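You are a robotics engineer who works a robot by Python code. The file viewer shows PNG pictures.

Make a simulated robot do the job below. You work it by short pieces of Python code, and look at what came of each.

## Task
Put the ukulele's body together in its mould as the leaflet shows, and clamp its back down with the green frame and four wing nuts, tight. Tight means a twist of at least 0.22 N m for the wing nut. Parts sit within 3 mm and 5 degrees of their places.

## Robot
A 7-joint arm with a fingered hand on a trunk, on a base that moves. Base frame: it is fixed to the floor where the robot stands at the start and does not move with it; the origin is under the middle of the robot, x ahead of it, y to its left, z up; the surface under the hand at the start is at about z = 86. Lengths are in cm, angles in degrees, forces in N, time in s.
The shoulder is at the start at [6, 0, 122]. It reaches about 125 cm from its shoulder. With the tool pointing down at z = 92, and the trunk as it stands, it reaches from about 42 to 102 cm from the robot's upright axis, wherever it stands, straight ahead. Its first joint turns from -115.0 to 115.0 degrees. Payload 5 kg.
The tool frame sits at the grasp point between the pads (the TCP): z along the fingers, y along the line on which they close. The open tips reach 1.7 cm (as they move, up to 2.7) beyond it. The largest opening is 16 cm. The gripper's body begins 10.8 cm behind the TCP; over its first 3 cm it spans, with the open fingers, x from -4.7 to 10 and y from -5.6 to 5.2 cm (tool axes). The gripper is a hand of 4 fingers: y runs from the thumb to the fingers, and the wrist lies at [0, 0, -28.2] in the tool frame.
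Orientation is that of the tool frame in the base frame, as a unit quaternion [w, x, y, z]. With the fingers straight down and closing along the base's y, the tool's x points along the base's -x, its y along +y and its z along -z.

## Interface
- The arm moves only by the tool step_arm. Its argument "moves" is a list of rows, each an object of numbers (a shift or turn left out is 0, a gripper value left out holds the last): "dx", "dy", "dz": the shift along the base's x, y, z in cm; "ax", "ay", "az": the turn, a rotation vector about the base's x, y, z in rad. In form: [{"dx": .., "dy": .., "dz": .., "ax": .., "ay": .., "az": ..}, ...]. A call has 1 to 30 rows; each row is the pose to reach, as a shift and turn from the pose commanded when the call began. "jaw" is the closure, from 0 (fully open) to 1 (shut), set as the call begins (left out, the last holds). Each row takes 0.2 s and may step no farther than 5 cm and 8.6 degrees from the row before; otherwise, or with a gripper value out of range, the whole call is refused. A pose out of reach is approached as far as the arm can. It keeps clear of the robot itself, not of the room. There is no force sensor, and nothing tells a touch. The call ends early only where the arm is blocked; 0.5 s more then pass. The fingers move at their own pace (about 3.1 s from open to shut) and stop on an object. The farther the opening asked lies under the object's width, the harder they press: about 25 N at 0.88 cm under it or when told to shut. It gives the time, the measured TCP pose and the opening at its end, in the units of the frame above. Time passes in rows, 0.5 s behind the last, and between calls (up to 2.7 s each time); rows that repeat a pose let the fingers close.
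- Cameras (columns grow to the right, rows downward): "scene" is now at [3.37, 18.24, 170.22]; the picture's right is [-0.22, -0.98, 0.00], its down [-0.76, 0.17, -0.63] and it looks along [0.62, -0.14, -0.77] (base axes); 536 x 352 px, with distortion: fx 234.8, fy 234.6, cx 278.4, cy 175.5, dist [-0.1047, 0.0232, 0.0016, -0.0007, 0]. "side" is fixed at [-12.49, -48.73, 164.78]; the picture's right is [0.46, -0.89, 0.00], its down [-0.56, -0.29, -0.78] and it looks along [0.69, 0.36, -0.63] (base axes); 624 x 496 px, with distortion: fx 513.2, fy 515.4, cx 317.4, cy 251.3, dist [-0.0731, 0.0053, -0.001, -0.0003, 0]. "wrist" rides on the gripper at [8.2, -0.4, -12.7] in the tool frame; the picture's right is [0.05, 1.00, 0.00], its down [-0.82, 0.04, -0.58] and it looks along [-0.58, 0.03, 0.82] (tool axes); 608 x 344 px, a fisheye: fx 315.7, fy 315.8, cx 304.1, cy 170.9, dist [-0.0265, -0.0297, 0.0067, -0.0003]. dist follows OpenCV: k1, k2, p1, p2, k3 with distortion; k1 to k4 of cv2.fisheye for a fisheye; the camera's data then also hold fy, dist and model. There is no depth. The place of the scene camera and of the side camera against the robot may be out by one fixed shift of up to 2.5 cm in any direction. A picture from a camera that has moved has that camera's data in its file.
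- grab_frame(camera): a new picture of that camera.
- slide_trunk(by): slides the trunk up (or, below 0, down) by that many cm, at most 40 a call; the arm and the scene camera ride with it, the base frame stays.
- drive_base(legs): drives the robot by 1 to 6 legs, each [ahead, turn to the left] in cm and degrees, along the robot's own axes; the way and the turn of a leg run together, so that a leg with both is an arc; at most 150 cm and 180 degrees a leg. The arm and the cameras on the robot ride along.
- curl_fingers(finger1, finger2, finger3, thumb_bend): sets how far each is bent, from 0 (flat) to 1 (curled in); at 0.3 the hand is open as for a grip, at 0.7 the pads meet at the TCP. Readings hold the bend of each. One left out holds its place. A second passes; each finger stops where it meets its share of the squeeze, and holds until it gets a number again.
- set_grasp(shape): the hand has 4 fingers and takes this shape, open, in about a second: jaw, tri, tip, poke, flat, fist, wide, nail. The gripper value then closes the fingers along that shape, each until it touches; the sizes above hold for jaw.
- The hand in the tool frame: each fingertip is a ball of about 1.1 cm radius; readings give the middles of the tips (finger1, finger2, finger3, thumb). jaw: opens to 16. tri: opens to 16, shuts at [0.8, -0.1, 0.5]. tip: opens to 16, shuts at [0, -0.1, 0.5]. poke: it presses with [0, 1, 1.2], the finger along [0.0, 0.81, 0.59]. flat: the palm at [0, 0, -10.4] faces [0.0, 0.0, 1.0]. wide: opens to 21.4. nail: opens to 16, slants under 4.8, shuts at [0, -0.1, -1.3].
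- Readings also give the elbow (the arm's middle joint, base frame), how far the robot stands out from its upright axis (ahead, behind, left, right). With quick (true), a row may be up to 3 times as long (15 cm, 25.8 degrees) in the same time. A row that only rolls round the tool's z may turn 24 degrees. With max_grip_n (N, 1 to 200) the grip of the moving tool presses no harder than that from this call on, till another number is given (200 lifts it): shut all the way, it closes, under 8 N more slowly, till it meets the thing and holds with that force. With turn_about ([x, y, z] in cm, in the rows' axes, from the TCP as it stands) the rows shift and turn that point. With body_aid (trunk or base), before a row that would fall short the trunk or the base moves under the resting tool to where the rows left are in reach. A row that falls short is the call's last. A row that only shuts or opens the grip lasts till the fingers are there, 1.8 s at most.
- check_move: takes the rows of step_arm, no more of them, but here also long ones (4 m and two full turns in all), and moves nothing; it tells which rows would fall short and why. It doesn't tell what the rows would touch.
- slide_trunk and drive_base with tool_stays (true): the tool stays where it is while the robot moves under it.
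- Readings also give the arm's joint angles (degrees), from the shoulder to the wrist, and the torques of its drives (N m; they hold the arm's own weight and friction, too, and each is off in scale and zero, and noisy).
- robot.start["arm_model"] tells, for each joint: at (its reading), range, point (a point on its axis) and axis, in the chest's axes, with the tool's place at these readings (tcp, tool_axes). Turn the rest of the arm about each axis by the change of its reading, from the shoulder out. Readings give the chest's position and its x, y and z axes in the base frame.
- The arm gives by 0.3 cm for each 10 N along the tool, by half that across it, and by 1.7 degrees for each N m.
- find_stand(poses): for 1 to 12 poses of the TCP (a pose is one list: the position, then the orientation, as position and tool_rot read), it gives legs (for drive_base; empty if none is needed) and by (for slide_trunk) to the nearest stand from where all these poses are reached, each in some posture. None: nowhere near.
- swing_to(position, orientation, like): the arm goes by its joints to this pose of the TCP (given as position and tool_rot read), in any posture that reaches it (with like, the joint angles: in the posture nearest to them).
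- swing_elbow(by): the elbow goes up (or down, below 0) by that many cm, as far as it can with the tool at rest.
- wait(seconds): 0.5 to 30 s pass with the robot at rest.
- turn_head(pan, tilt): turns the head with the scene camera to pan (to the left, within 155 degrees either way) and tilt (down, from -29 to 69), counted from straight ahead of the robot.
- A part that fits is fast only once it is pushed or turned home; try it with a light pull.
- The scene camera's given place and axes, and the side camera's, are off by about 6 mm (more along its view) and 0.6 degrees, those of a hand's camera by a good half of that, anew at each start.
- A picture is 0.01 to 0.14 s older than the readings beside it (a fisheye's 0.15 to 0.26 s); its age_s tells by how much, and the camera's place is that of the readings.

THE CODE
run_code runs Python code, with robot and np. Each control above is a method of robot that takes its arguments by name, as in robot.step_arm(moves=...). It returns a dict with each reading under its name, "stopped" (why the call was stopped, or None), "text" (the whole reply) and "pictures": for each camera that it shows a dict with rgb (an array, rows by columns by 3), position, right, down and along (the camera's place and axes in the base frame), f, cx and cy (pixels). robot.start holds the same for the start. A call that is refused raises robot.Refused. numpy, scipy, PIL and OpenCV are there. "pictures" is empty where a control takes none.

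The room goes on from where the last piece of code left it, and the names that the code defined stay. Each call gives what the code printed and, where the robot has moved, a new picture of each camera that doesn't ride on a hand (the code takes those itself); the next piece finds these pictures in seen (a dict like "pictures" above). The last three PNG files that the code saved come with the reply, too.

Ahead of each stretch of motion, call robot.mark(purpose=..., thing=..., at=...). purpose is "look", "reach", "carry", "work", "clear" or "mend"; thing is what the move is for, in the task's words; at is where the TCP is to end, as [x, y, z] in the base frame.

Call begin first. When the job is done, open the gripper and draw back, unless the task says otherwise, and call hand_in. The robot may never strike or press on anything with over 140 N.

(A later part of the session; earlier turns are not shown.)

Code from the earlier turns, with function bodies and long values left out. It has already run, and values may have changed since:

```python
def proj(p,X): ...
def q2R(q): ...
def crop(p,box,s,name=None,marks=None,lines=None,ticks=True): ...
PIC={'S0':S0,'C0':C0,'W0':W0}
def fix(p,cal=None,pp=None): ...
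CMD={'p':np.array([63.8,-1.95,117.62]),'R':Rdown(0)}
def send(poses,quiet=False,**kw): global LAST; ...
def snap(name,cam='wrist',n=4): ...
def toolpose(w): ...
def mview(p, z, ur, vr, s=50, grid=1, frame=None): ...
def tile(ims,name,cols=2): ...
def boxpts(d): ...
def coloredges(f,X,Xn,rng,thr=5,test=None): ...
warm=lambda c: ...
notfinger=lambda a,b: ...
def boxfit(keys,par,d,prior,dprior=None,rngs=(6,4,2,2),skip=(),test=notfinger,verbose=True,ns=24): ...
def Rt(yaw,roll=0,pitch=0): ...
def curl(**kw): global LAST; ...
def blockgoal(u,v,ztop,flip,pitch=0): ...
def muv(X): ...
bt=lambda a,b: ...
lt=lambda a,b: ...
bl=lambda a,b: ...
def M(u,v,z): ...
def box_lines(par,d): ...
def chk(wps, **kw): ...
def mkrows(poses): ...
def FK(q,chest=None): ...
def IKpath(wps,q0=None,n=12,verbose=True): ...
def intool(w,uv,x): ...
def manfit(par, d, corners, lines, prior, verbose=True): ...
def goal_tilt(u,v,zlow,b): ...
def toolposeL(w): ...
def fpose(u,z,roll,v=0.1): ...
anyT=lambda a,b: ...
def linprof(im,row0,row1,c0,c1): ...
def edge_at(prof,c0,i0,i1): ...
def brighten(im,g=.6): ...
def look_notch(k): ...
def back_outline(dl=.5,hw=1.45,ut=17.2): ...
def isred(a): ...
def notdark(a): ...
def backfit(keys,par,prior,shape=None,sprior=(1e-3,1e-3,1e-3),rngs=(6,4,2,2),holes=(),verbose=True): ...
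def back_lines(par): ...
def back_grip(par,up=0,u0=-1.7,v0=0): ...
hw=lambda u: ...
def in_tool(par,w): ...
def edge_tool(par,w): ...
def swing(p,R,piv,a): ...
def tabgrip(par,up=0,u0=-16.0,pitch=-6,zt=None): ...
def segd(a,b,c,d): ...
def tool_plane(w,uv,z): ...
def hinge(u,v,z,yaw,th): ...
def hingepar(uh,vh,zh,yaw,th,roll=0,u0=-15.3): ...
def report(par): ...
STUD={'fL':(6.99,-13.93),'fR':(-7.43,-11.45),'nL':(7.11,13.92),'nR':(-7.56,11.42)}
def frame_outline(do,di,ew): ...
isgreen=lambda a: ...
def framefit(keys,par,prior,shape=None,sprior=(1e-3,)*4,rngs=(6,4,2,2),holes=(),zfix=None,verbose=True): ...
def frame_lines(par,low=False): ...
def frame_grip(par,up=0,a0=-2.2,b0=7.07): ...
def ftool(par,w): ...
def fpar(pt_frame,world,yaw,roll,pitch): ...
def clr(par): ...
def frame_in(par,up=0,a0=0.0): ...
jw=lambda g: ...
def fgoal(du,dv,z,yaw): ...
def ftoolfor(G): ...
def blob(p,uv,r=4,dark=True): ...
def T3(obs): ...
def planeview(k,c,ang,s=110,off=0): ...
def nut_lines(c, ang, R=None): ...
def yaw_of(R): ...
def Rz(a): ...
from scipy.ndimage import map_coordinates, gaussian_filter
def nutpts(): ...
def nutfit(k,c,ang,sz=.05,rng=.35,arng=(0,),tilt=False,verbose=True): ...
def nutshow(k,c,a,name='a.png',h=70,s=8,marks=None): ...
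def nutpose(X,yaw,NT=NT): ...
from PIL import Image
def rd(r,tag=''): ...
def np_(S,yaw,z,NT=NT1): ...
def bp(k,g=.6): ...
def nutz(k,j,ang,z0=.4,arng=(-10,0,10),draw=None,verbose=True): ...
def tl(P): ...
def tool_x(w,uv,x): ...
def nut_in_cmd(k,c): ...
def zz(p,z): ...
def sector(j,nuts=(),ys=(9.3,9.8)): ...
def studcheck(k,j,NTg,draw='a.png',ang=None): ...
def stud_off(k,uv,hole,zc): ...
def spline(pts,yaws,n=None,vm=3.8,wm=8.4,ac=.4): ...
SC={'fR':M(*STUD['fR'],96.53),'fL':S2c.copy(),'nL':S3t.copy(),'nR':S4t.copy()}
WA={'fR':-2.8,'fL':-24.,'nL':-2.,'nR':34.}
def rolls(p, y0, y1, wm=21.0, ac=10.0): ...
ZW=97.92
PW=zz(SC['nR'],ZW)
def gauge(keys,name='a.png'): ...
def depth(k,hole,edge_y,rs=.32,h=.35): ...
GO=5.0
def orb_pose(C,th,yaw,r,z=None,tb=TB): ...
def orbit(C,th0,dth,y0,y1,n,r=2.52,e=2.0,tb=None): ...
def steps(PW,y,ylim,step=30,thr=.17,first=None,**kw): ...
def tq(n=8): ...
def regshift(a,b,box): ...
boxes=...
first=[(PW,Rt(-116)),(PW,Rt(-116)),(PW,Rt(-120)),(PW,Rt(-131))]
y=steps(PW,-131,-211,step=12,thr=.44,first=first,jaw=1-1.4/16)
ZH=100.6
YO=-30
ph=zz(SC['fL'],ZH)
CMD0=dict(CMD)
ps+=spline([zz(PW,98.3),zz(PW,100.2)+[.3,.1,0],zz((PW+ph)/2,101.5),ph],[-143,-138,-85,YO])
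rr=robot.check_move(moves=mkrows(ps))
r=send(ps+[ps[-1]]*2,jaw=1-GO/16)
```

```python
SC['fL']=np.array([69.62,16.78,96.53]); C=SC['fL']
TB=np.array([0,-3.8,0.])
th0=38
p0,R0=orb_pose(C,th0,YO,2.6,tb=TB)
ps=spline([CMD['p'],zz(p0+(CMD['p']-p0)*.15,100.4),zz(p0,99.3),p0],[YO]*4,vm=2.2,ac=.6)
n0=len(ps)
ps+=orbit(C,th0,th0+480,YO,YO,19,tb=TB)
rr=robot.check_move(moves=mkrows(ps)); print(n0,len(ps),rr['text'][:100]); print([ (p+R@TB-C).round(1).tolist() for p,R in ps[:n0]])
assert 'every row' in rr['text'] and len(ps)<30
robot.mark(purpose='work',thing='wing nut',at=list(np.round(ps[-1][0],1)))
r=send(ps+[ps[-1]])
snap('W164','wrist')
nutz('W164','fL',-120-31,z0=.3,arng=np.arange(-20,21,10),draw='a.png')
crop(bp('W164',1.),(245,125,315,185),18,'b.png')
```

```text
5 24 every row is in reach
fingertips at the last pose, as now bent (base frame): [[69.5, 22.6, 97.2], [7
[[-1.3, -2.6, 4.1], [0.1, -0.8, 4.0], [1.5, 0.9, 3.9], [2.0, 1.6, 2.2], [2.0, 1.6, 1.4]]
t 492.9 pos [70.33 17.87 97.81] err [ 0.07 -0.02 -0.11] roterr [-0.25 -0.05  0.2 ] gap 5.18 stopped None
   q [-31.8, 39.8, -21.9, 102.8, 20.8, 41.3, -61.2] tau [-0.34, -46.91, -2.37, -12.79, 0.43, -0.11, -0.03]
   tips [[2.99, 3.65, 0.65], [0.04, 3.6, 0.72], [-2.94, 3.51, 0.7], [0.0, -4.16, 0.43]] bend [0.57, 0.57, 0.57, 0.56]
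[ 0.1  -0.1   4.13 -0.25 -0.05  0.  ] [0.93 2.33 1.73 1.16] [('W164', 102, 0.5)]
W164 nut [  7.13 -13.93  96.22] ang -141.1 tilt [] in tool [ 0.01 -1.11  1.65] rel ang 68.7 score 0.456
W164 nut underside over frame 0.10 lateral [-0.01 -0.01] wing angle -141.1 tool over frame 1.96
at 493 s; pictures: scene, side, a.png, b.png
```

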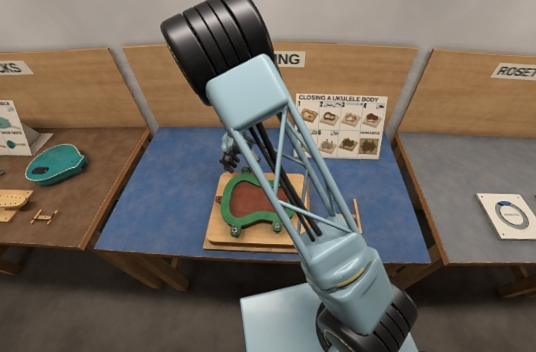

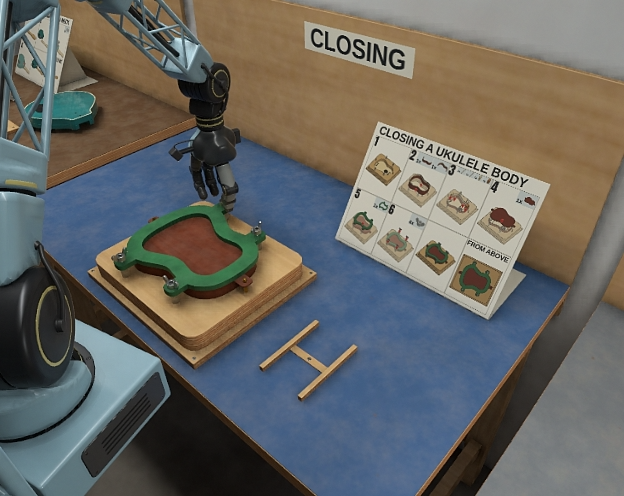

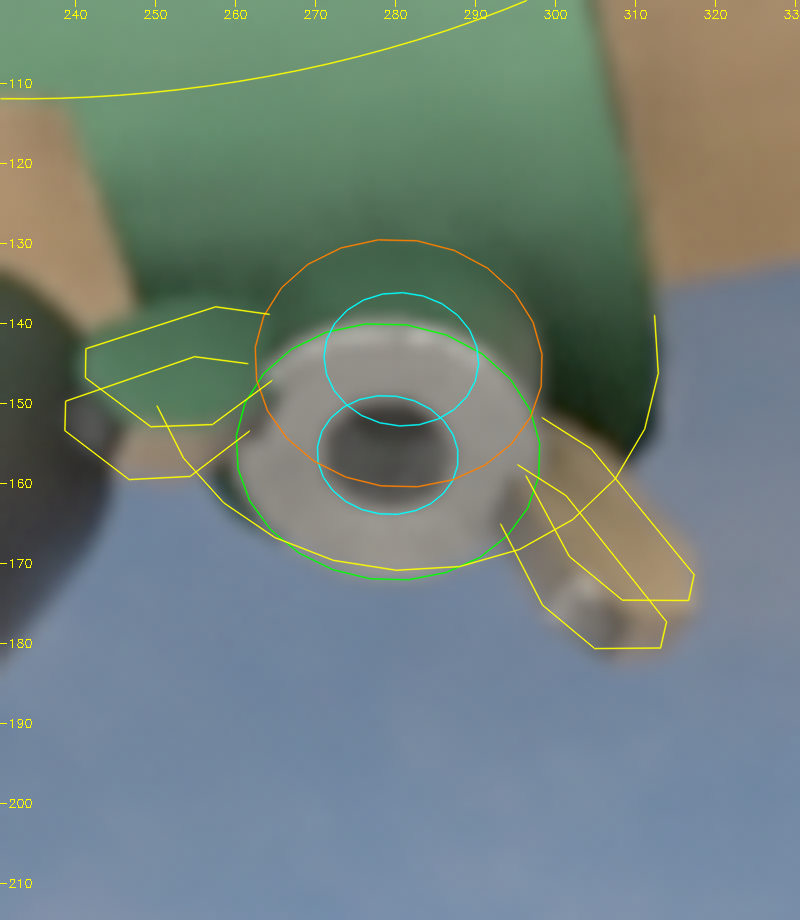

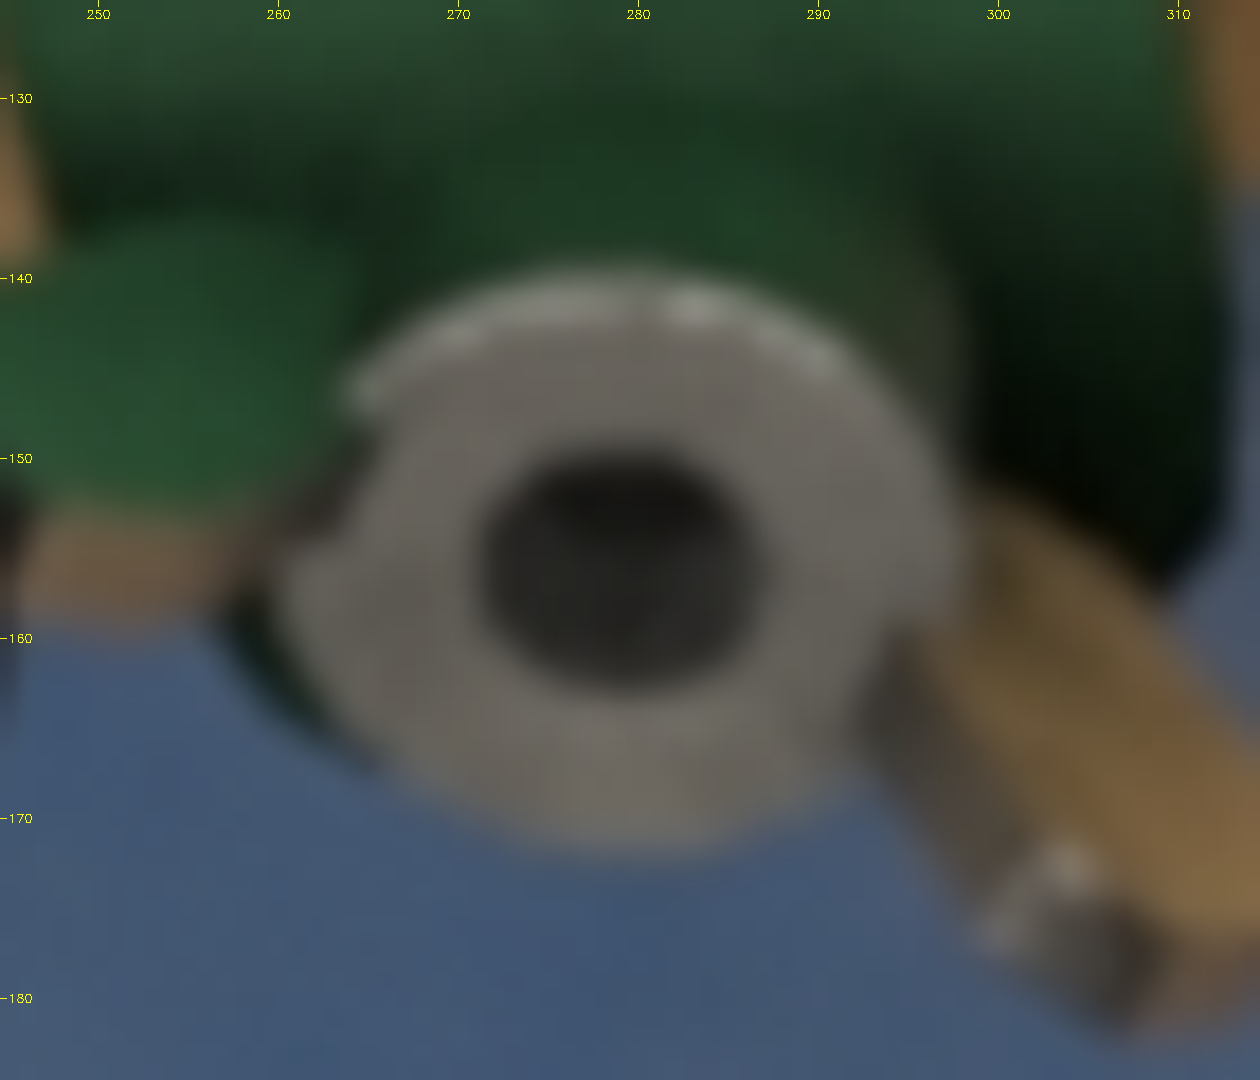

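```python
def prof(k,x,y0,y1):
    I=PIC[k]['rgb'].astype(float).mean(-1); ys=np.arange(y0,y1+1); v=np.mean([map_coordinates(I,[ys,np.full(len(ys),x+d)],order=1) for d in (-1,0,1)],0)
    print(k,' '.join('%d:%d'%(a,b) for a,b in zip(ys,v)))
prof('W164',279.3,146,166); prof('W163',303.3,121,140)
prof('W154',303,149,169); prof('W155',304.3,146,166); prof('W156',304,146,166); prof('W157',282.5,143,163); prof('W158',275.3,143,163); prof('W161',304.3,141,161)
im=crop(PIC['W164'],(265,143,295,170),30,ticks=True); im=np.clip((im.astype(float)-10)*4,0,255).astype(np.uint8); Image.fromarray(im).save('a.png')
```

```text
W164 146:96 147:95 148:91 149:75 150:48 151:27 152:20 153:21 154:23 155:28 156:32 157:33 158:33 159:33 160:36 161:40 162:49 163:73 164:98 165:104 166:104
W163 121:94 122:96 123:92 124:73 125:48 126:33 127:32 128:33 129:35 130:38 131:38 132:38 133:38 134:41 135:46 136:59 137:80 138:90 139:92 140:91
W154 149:244 150:237 151:211 152:161 153:130 154:137 155:128 156:99 157:65 158:41 159:33 160:32 161:32 162:32 163:33 164:33 165:60 166:124 167:191 168:234 169:245
W155 146:193 147:192 148:183 149:143 150:93 151:79 152:81 153:82 154:77 155:51 156:26 157:21 158:22 159:22 160:21 161:21 162:26 163:55 164:124 165:194 166:208
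W156 146:252 147:252 148:246 149:210 150:153 151:119 152:115 153:118 154:112 155:90 156:66 157:51 158:49 159:49 160:49 161:49 162:56 163:93 164:159 165:226 166:249
W157 143:252 144:249 145:235 146:232 147:246 148:250 149:250 150:250 151:248 152:223 153:167 154:91 155:51 156:53 157:54 158:52 159:69 160:144 161:227 162:250 163:253
W158 143:158 144:152 145:128 146:113 147:120 148:124 149:122 150:119 151:118 152:116 153:108 154:87 155:54 156:27 157:22 158:20 159:43 160:118 161:182 162:167 163:139
W161 141:185 142:182 143:160 144:128 145:156 146:191 147:198 148:196 149:193 150:193 151:195 152:189 153:154 154:88 155:37 156:27 157:70 158:140 159:199 160:220 161:202
at 493 s; pictures: a.png
```

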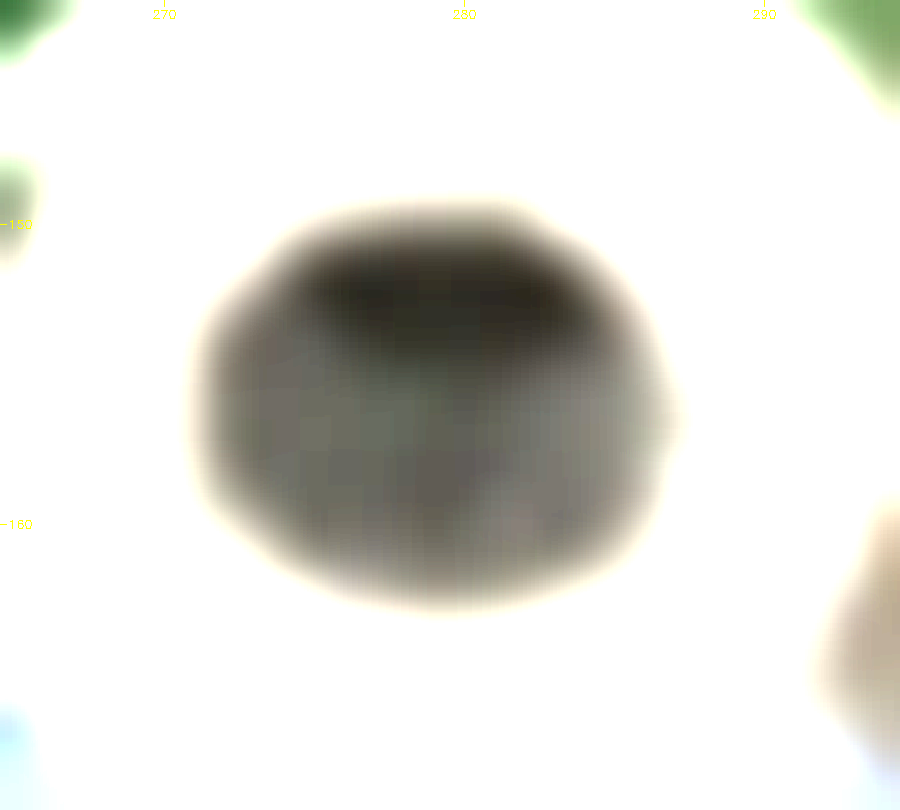

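```python
TB=np.array([0,-3.95,0.]); RO=2.36
ps=[orb_pose(C,-120+14,YO,2.42,tb=TB)]+orbit(C,-106,734,YO,YO,27,r=RO,tb=TB)
r=send(ps+[ps[-1]])
snap('W165','wrist')
nutz('W165','fL',-120-31,z0=.15,arng=np.arange(-20,21,10),draw='a.png')
def holeprof(k,ang):
    w=PIC[k]; tp,tR=toolpose(w); c,a=nutfit(k,zz(C,95.85+.15),ang,verbose=False); uv=np.ravel(proj(fix(w),c+[0,0,1.08])); print('hole',uv.round(1)); prof(k,uv[0],int(uv[1])-10,int(uv[1])+11)
    crop(bp(k,.7),(uv[0]-25,uv[1]-25,uv[0]+25,uv[1]+25),20,'b.png')
holeprof('W165',-151)
```

```text
t 499.2 pos [70.44 18.14 97.84] err [ 0.03 -0.02 -0.08] roterr [-0.25 -0.05  0.2 ] gap 5.16 stopped None
   q [-32.2, 40.0, -22.3, 102.4, 21.1, 41.7, -61.3] tau [-0.65, -46.26, -3.4, -11.99, 0.35, 0.11, 0.01]
   tips [[2.99, 3.65, 0.65], [0.04, 3.6, 0.72], [-2.94, 3.51, 0.7], [0.0, -4.16, 0.43]] bend [0.57, 0.57, 0.57, 0.56]
[ 0.09 -0.16  4.13 -0.3  -0.01 -0.04] [0.93 2.33 1.73 1.16] [('W165', 101, 0.53)]
W165 nut [  7.11 -13.93  96.05] ang -148.2 tilt [] in tool [ 0.11 -1.41  1.85] rel ang 61.7 score 0.48
W165 nut underside over frame -0.17 lateral [-0.02 -0.02] wing angle -148.2 tool over frame 1.99
hole [273.3 152.5]
W165 142:94 143:93 144:92 145:86 146:73 147:56 148:47 149:44 150:44 151:44 152:44 153:42 154:39 155:32 156:27 157:26 158:34 159:59 160:83 161:95 162:95 163:92
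at 499 s; pictures: scene, side, a.png, b.png
```

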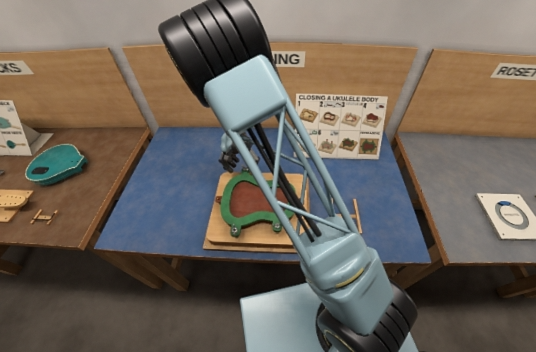

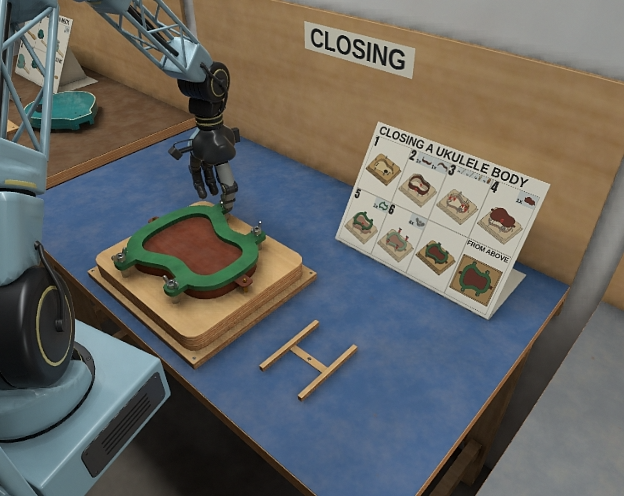

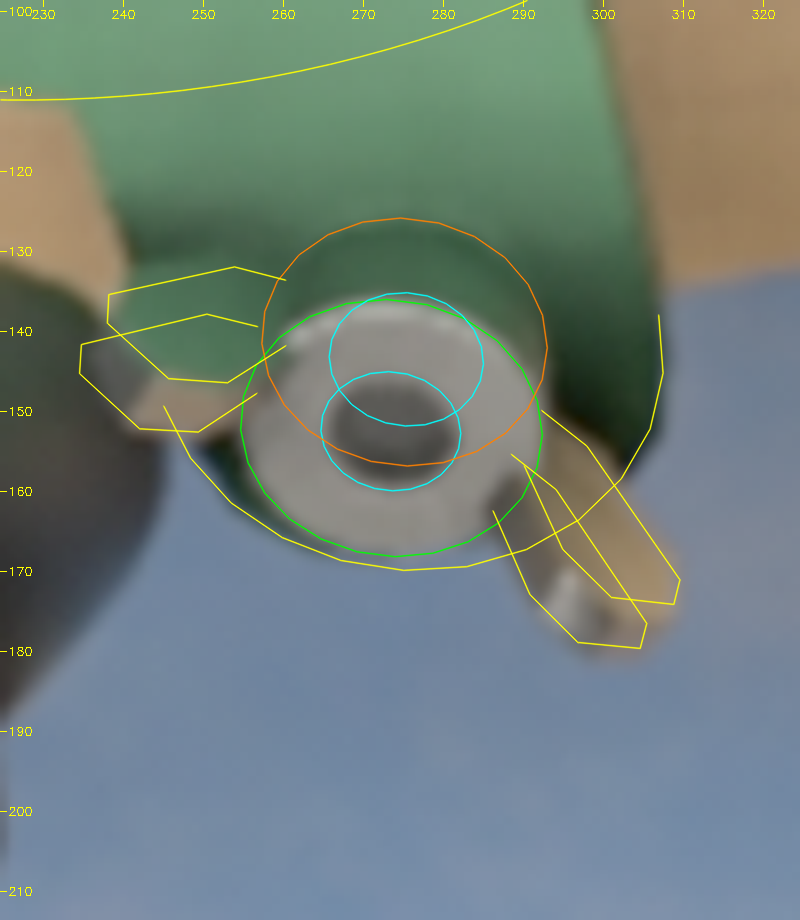

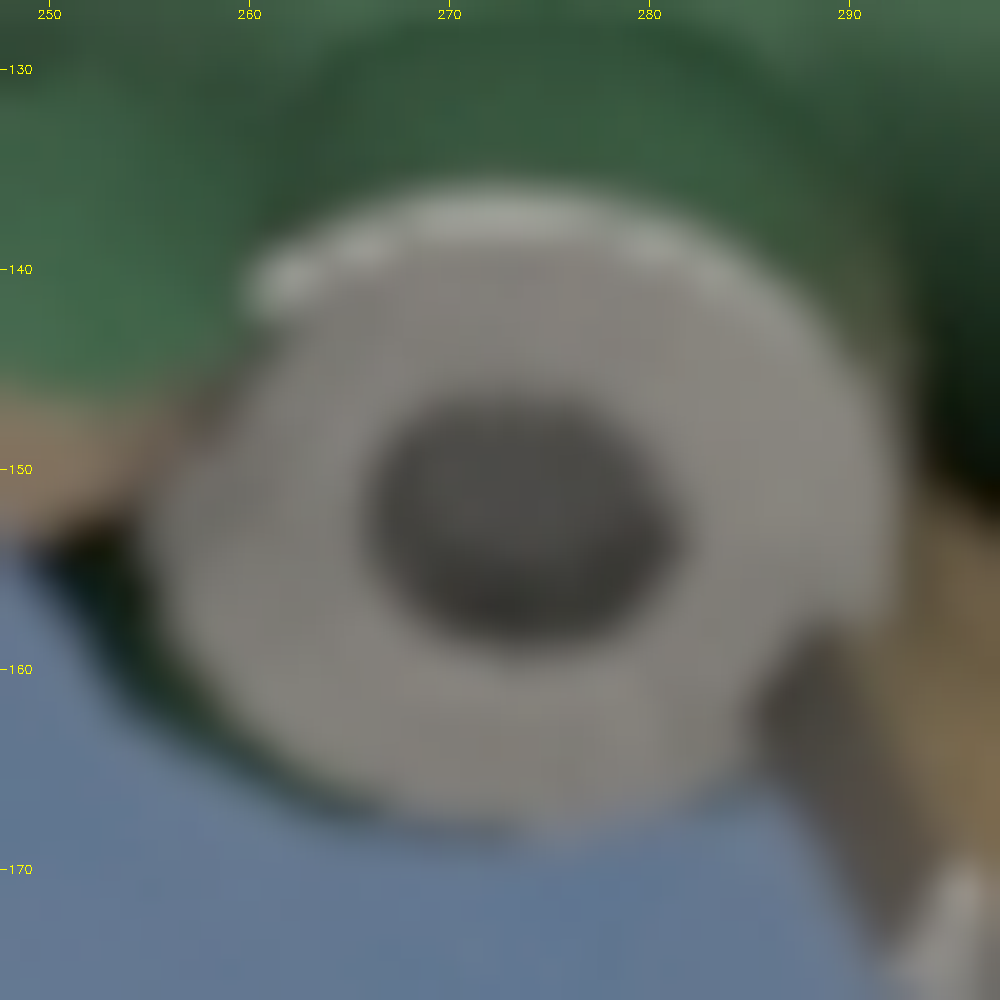

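```python
def tighten(PW,y,ylim,first=None,big=35,**kw):
    # coarse steps till the torque starts, then one sized step to about 0.43 N m
    def one(y,st,first=None,**kw):
        n=int(np.ceil(st/19)); ps=(first or [])+[(PW,Rt(y-st*(i+1)/n)) for i in range(n)]
        r=send(ps,quiet=True,**kw); y-=st; e=(yaw_of(q2R(r['tool_rot']))-y+180)%360-180
        print('t',r['t'],'yaw',round(y,1),'tq5-7',r['joint torques'][4:],'gap',r['finger_gap'],'tips',r['fingertips'][1],r['fingertips'][3],'yawerr %.2f'%e,r['stopped'])
        return y,r['joint torques'][6],r
    st=big; T=0
    while y>ylim+1:
        y,T,r=one(y,min(st,y-ylim),first,**kw); first=None; kw={}
        if r['stopped']: break
        if T>.16:
            r=robot.wait(seconds=.5); globals()['LAST']=r; T2=r['joint torques'][6]; print('   again',T2); T=(T+T2)/2
        if T>.38: break
        st=big if T<.13 else float(np.clip((.46-T)/.0095,8,big))
    return y,T
PW=zz(C,ZW); p0=CMD['p'].copy()
first=[(p0+(PW-p0)*f,Rt(YO+d)) for f,d in ((.4,4),(.8,6),(1,4))]+rolls(PW,YO+4,YO-75,wm=19,ac=9)
y,T=tighten(PW,YO-75,-300,first=first,jaw=1-1.4/16)
snap('W166','wrist')
nutz('W166','fL',y+54,z0=.0,arng=np.arange(-10,11,10),draw='a.png')
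holeprof('W166',y+54)
```

```text
t 502.1 yaw -140 tq5-7 [0.47, 0.61, 0.09] gap 1.3 tips [0.03, 1.65, 0.68] [-0.01, -2.19, 0.31] yawerr -0.48 None
t 502.9 yaw -175 tq5-7 [0.61, 0.51, 0.21] gap 1.42 tips [-0.04, 1.7, 0.76] [-0.08, -2.35, 0.38] yawerr 0.04 None
   again 0.25
t 504.3 yaw -199.2 tq5-7 [0.36, 0.42, 0.47] gap 1.46 tips [0.04, 1.75, 0.82] [0.05, -2.44, 0.41] yawerr 0.57 None
   again 0.42
[ 0.12 -0.1   4.08  0.02  0.16 -0.18] [0.93 2.33 1.73 1.16] [('W166', 108, 0.42)]
W166 nut [  7.05 -14.01  95.82] ang -145.4 tilt [] in tool [0.03 0.05 2.2 ] rel ang 53.2 score 0.389
W166 nut underside over frame 0.01 lateral [-0.03 -0.12] wing angle -145.4 tool over frame 2.19
hole [302.5 151.2]
W166 141:42 142:39 143:36 144:32 145:27 146:21 147:17 148:17 149:17 150:18 151:18 152:19 153:23 154:32 155:39 156:41 157:41 158:57 159:93 160:108 161:93 162:87
at 505 s; pictures: scene, side, a.png, b.png
```

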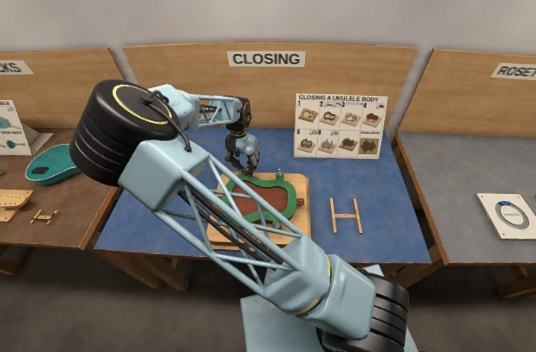

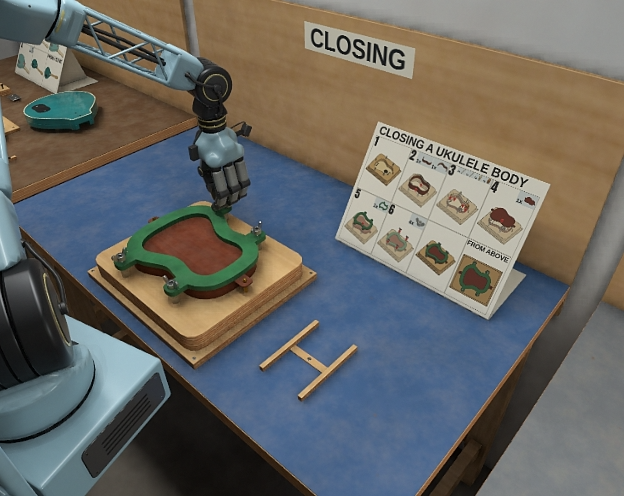

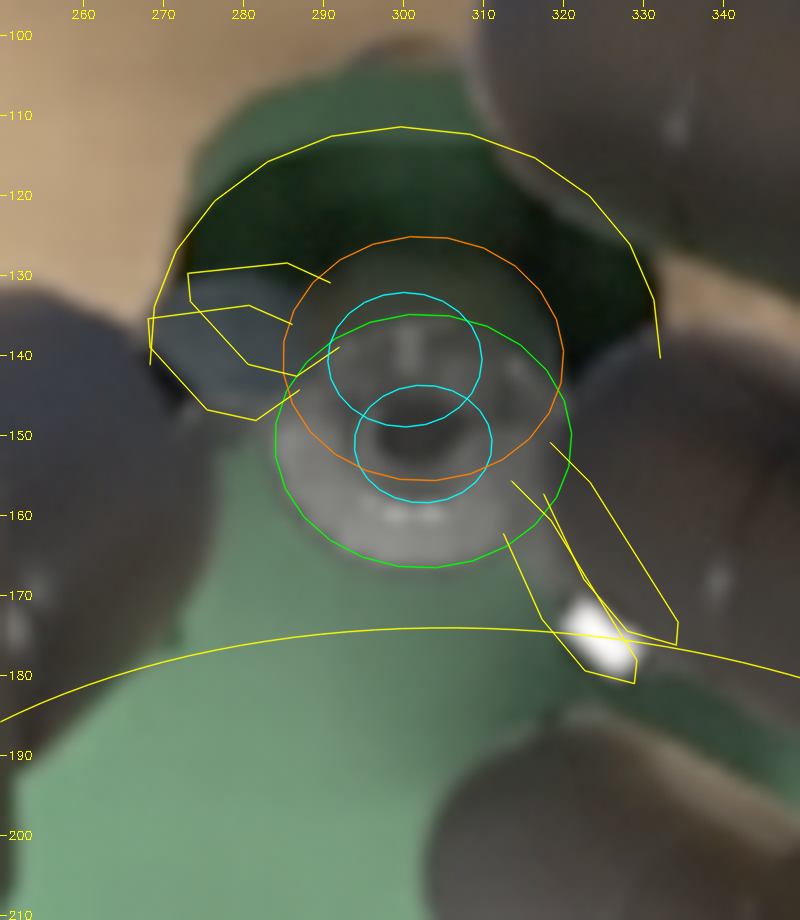

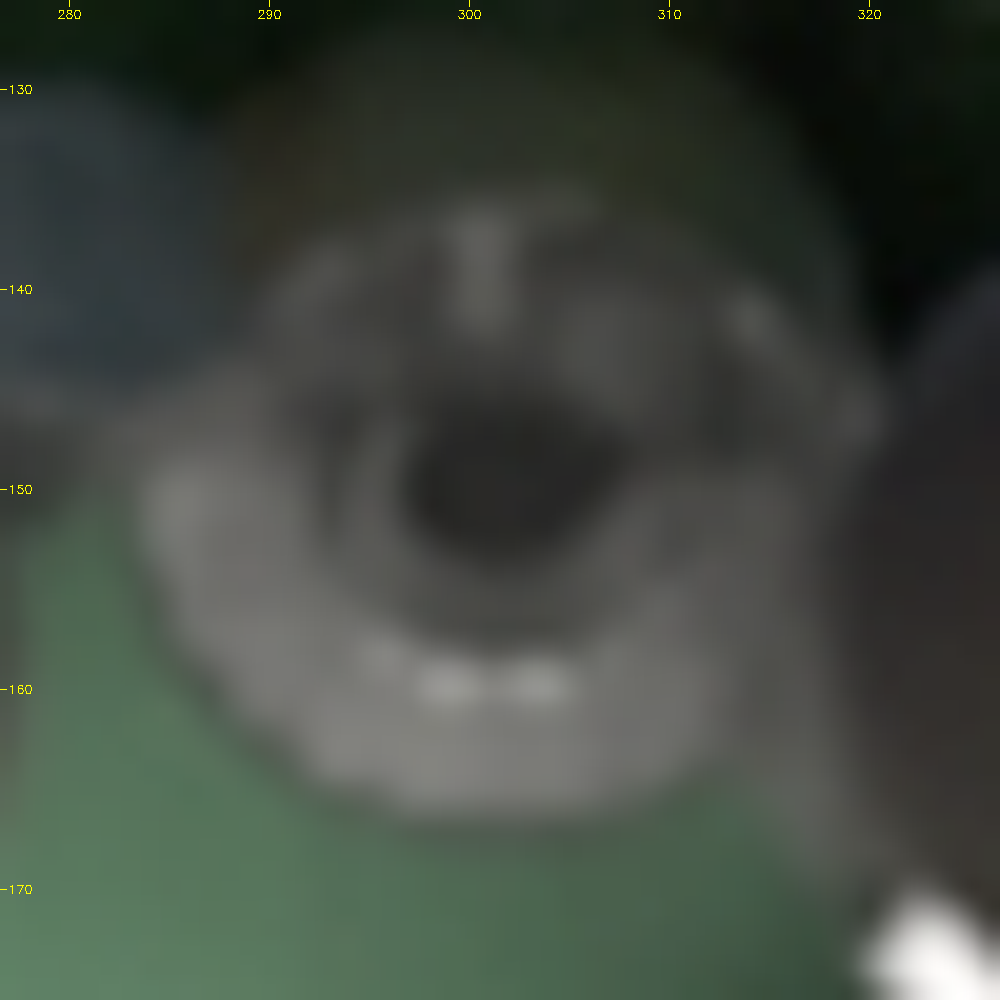

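```python
snap('D166','side',n=8); f=bp('D166',.8)
ims=[]
for j in ('fR','nL'):
    X=zz(M(*STUD[j],0),96.2); uv=np.ravel(proj(f,X)); box=(uv[0]-16,uv[1]-18,uv[0]+16,uv[1]+10)
    ims+=[crop(f,box,18),crop(f,box,18,lines=nut_lines(X,WA[j]))]
tile([i[:490,:560] for i in ims],'a.png')
for n,b in boxes.items(): print(n,regshift('D160','D166',b))
def plan(j,Wing,tot,YO,back=58,T1=1440):
    C=SC[j]; th0=Wing+back; th1=Wing-(T1-tot)+29
    print('home error',(th1-(YO-90)+180)%360-180)
    p0,R0=orb_pose(C,th0,YO,2.55,tb=TB)
    y=yaw_of(CMD['R']); y=y-360*round((y-YNOW)/360)
    P=CMD['p'].copy(); pre=[(P,Rt(y+6)),(zz(P,98.3),Rt(y+12))]
    d=(p0-P)/np.linalg.norm((p0-P)[:2])
    tr=spline([zz(P,98.3),zz(P+.3*d,100.3),zz((P+p0)/2,101.3),zz(p0-.4*d,100.4),p0],[y+12,y+18,(y+YO)/2+3,YO-6*np.sign(YO-y),YO],ac=.5)
    return C,th0,th1,pre+tr
YNOW=-199.2
C,th0,th1,tr=plan('fR',-2.8,145,-99)
print(len(tr),th0,th1); print([(muv(p).round(1).tolist(),round(yaw_of(R))) for p,R in tr])
```

```text
far-left band (array([0.44, 0.17]), np.float64(20.62))
fL ear (array([-2.03,  1.84]), np.float64(329.48))
fR ear (array([0.07, 0.02]), np.float64(0.73))
neck band (array([0.07, 0.06]), np.float64(1.35))
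nL ear (array([0.17, 0.49]), np.float64(12.87))
home error 0.20000000000004547
15 55.2 -1268.8
[([7.0, -14.0, 97.9], -193), ([7.0, -14.0, 98.3], -187), ([7.0, -14.0, 99.2], -185), ([6.6, -14.0, 100.4], -179), ([5.6, -14.2, 100.8], -171), ([4.2, -14.5, 101.1], -163), ([2.7, -14.8, 101.2], -155), ([1.4, -15.1, 101.3], -147), ([0.2, -15.3, 101.3], -139), ([-1.0, -15.5, 101.2], -131), ([-2.2, -15.8, 101.1], -123), ([-3.2, -16.0, 100.8], -115), ([-4.1, -16.1, 100.5], -107), ([-4.5, -16.2, 99.0], -101), ([-4.6, -16.2, 97.9], -99)]
at 505 s; pictures: a.png
```

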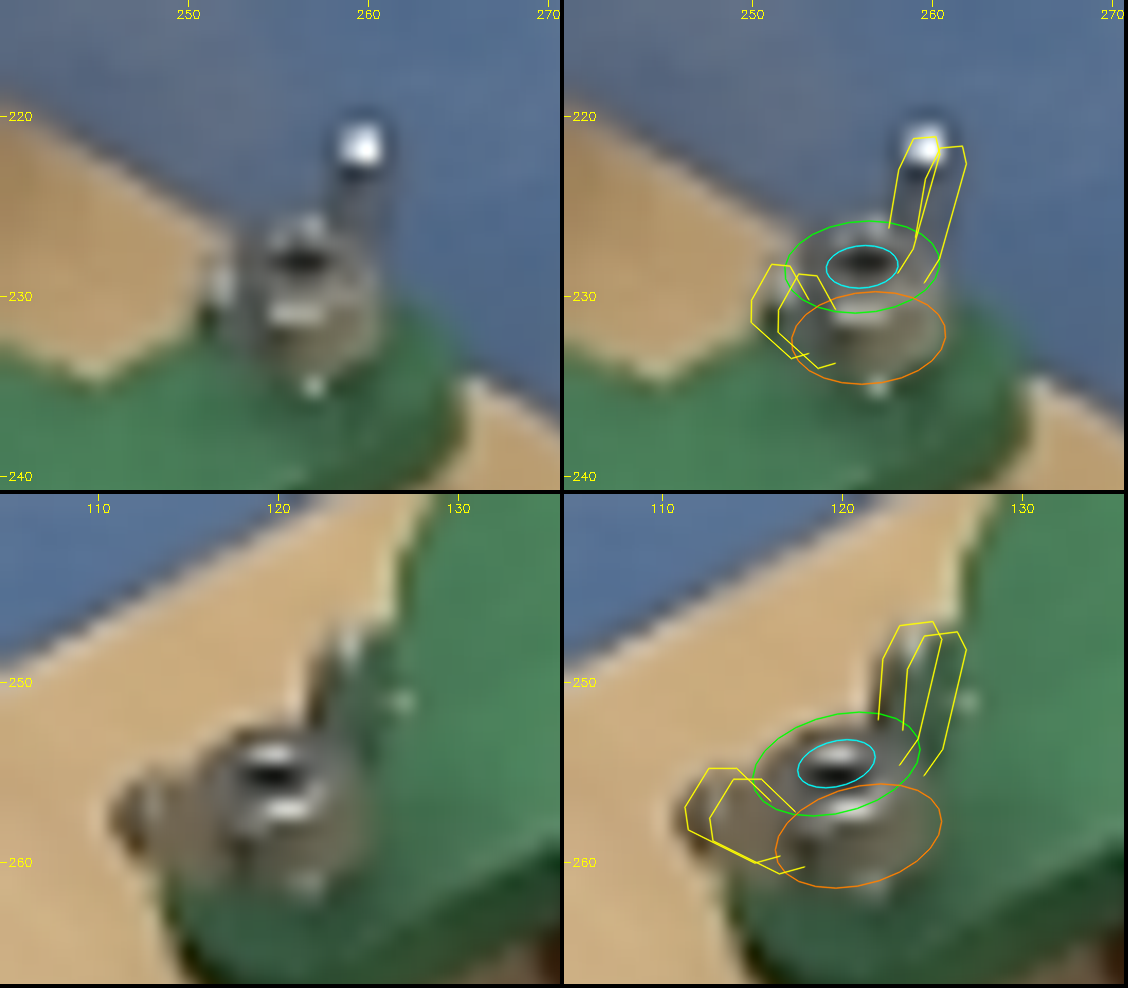

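```python
YO=-99
p0,R0=tr[-1]
tr2=tr[:-1]+[(zz(p0,98.2),R0)]
o1=orbit(C,th0,405,YO,YO,14,r=2.43,tb=TB); o1[0]=(zz(o1[0][0],ZW+.03),o1[0][1])
o2=orbit(C,th0-405,th0-405-th1,YO,YO,29,r=2.42,tb=TB)
rr=robot.check_move(moves=mkrows(tr2+o1)); print(len(tr2+o1),rr['text'][:100]); assert 'every row' in rr['text']
robot.mark(purpose='reach',thing='wing nut',at=list(np.round(p0,1)))
r=send(tr2+[(p0,R0)],jaw=1-GO/16)
assert not r['stopped'] and abs(r['position'][2]-ZW)<.25
robot.mark(purpose='work',thing='wing nut',at=list(np.round(o2[-1][0],1)))
D=th0-th1; D1=D/2
r=send(orbit(C,th0,D1,YO,YO,23,r=2.4,tb=TB))
assert not r['stopped']
r=send(orbit(C,th0-D1,D-D1,YO,YO,23,r=2.38,tb=TB))
snap('W167','wrist')
nutz('W167','fR',th1-29,z0=.05,arng=np.arange(-20,21,10),draw='a.png')
holeprof('W167',th1-29)
```

```text
29 every row is in reach
fingertips at the last pose, as now bent (base frame): [[71.3, 6.1, 97.3], [71
t 508.4 pos [68.91  4.95 97.88] err [ 0.08  0.03 -0.04] roterr [ 0.1   0.24 -0.08] gap 4.95 stopped None
   q [-33.5, 41.3, -38.5, 108.5, 36.8, 43.5, -16.6] tau [0.15, -43.35, -7.94, -10.39, 0.17, -0.24, 0.07]
   tips [[3.08, 3.53, 0.57], [-0.12, 3.46, 0.59], [-2.99, 3.52, 0.61], [-0.08, -3.8, 0.42]] bend [0.58, 0.58, 0.58, 0.58]
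t 513.4 pos [66.53  5.21 97.85] err [ 0.1   0.18 -0.07] roterr [ 0.03  0.32 -0.08] gap 5.16 stopped None
   q [-34.5, 39.5, -38.5, 112.1, 36.8, 41.6, -17.0] tau [0.71, -42.52, -6.92, -10.63, 0.01, -0.19, -0.04]
   tips [[3.08, 3.53, 0.57], [-0.12, 3.46, 0.59], [-2.99, 3.52, 0.61], [0.01, -3.92, 0.4]] bend [0.58, 0.58, 0.58, 0.57]
t 518.5 pos [65.01  3.12 98.01] err [-0.01 -0.07  0.09] roterr [0.03 0.32 0.08] gap 5.2 stopped None
   q [-33.2, 38.2, -38.6, 114.5, 36.8, 40.2, -19.3] tau [0.01, -40.06, -5.75, -11.08, 0.38, 0.09, -0.01]
   tips [[3.08, 3.53, 0.57], [-0.12, 3.46, 0.59], [-2.99, 3.52, 0.61], [-0.03, -4.17, 0.37]] bend [0.58, 0.58, 0.58, 0.56]
[-0.01 -0.01  4.15  0.11  0.97 -0.09] [0.93 2.33 1.73 1.16] [('W167', 93, 0.47)]
W167 nut [ -7.61 -11.45  95.76] ang -1296.2 tilt [] in tool [-0.07 -1.46  2.29] rel ang 62.9 score 0.581
W167 nut underside over frame 0.24 lateral [ 0. -0.] wing angle -1296.2 tool over frame 2.33
hole [273.3 150.6]
W167 140:254 141:254 142:253 143:245 144:241 145:250 146:254 147:254 148:254 149:253 150:253 151:253 152:243 153:191 154:102 155:37 156:39 157:95 158:176 159:233 160:252 161:253
at 518 s; pictures: scene, side, a.png, b.png
```

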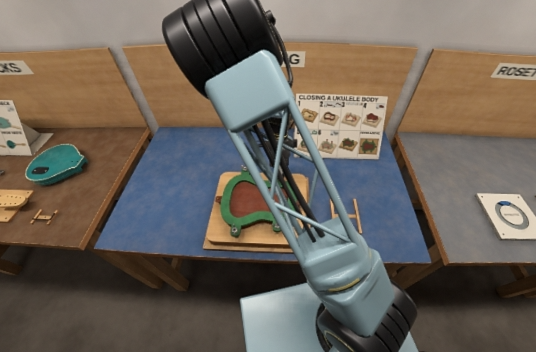

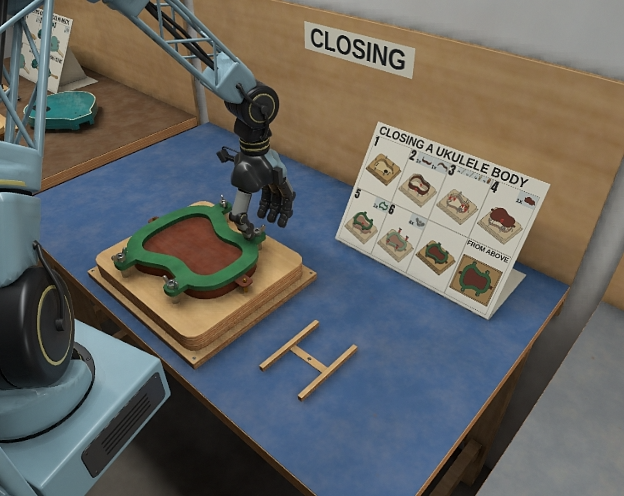

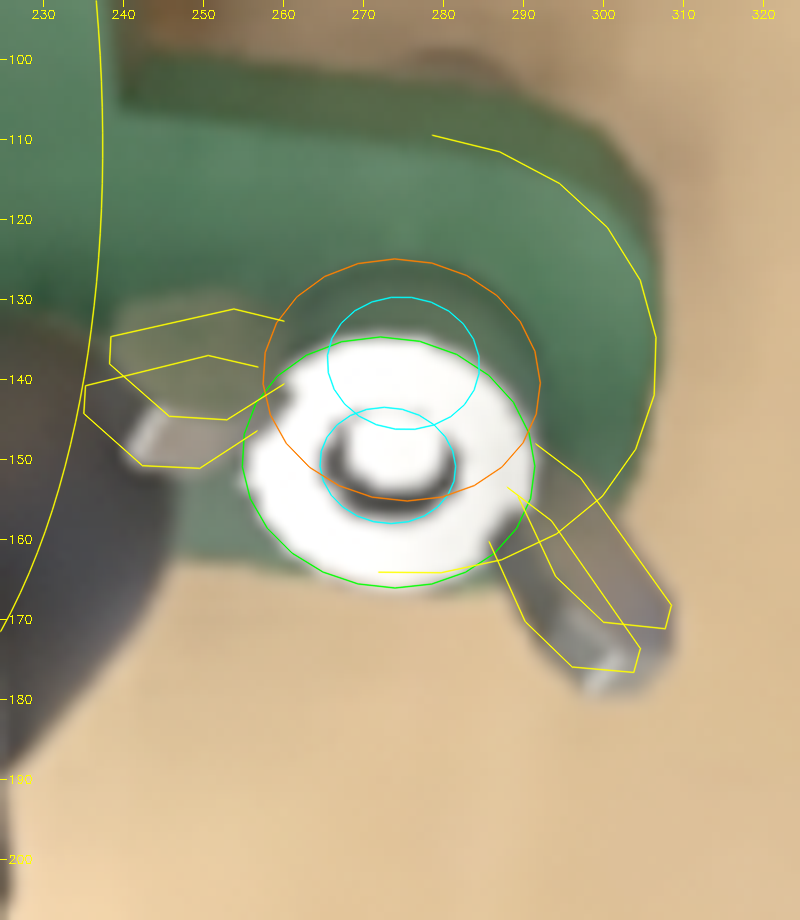

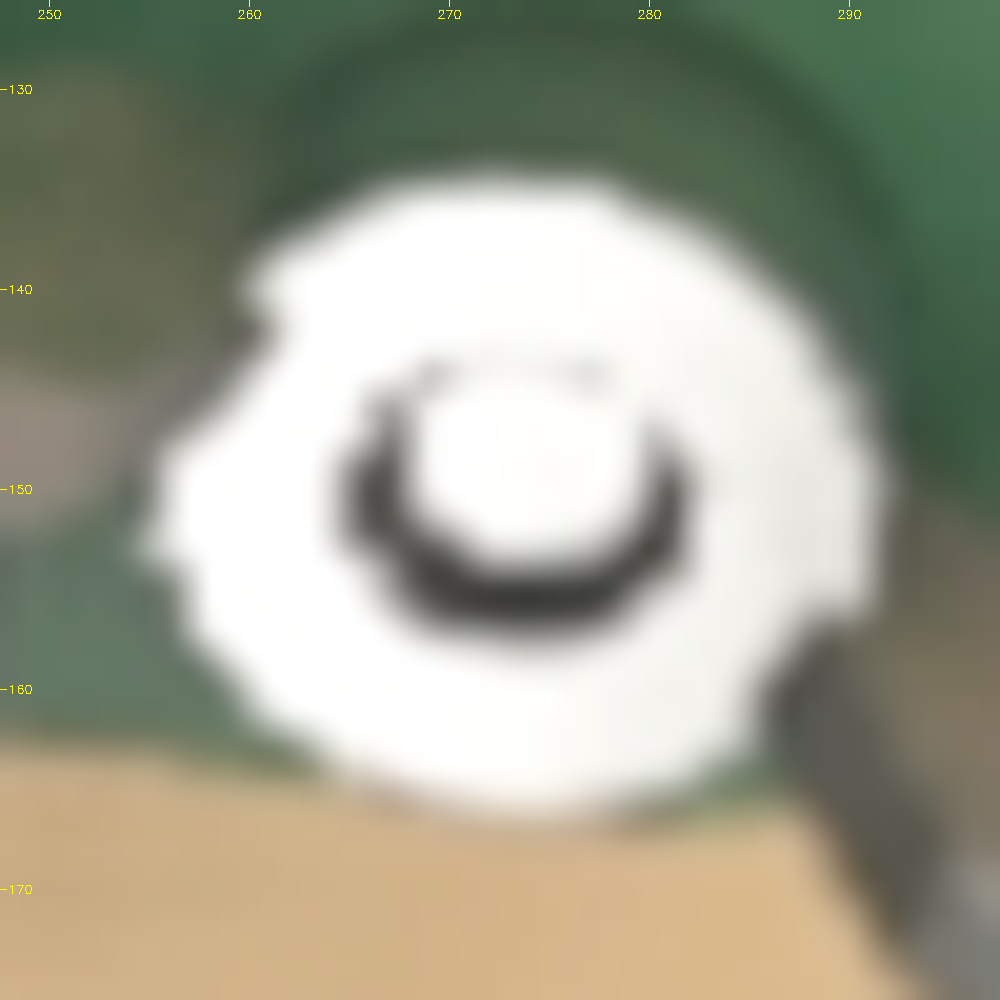

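```python
PW=zz(C,ZW); p0=CMD['p'].copy()
first=[(p0+(PW-p0)*f,Rt(YO+d)) for f,d in ((.4,4),(.8,6),(1,4),(1,-6))]+[(PW,Rt(YO-22))]
y,T=tighten(PW,YO-22,-300,first=first,jaw=1-1.4/16)
snap('W168','wrist')
nutz('W168','fR',y+54,z0=.0,arng=np.arange(-10,11,10),draw='a.png')
holeprof('W168',y+54)
```

```text
t 520.4 yaw -156 tq5-7 [0.12, -0.29, 0.27] gap 2.43 tips [-0.07, 2.27, 0.58] [0.01, -2.33, 0.18] yawerr 0.01 None
   again 0.14
t 521.8 yaw -182.8 tq5-7 [0.12, -0.23, 0.37] gap 1.51 tips [0.06, 2.17, 0.69] [0.0, -2.15, 0.26] yawerr 0.78 None
   again 0.23
t 523.0 yaw -199.7 tq5-7 [0.21, 0.0, 0.61] gap 1.7 tips [0.02, 2.15, 0.8] [0.02, -2.23, 0.36] yawerr 1.16 None
   again 0.65
[ 0.16  0.01  4.06 -0.03  0.51 -0.13] [0.93 2.33 1.73 1.16] [('W168', 141, 0.37)]
W168 nut [ -7.43 -11.42  95.71] ang -144.0 tilt [] in tool [0.13 0.18 2.25] rel ang 54.4 score 0.377
W168 nut underside over frame -0.02 lateral [-0.02 -0.08] wing angle -144.0 tool over frame 2.25
hole [304.9 149.4]
W168 139:21 140:20 141:19 142:18 143:17 144:16 145:19 146:23 147:25 148:31 149:34 150:36 151:37 152:36 153:29 154:19 155:14 156:17 157:38 158:64 159:66 160:65
at 523 s; pictures: scene, side, a.png, b.png
```

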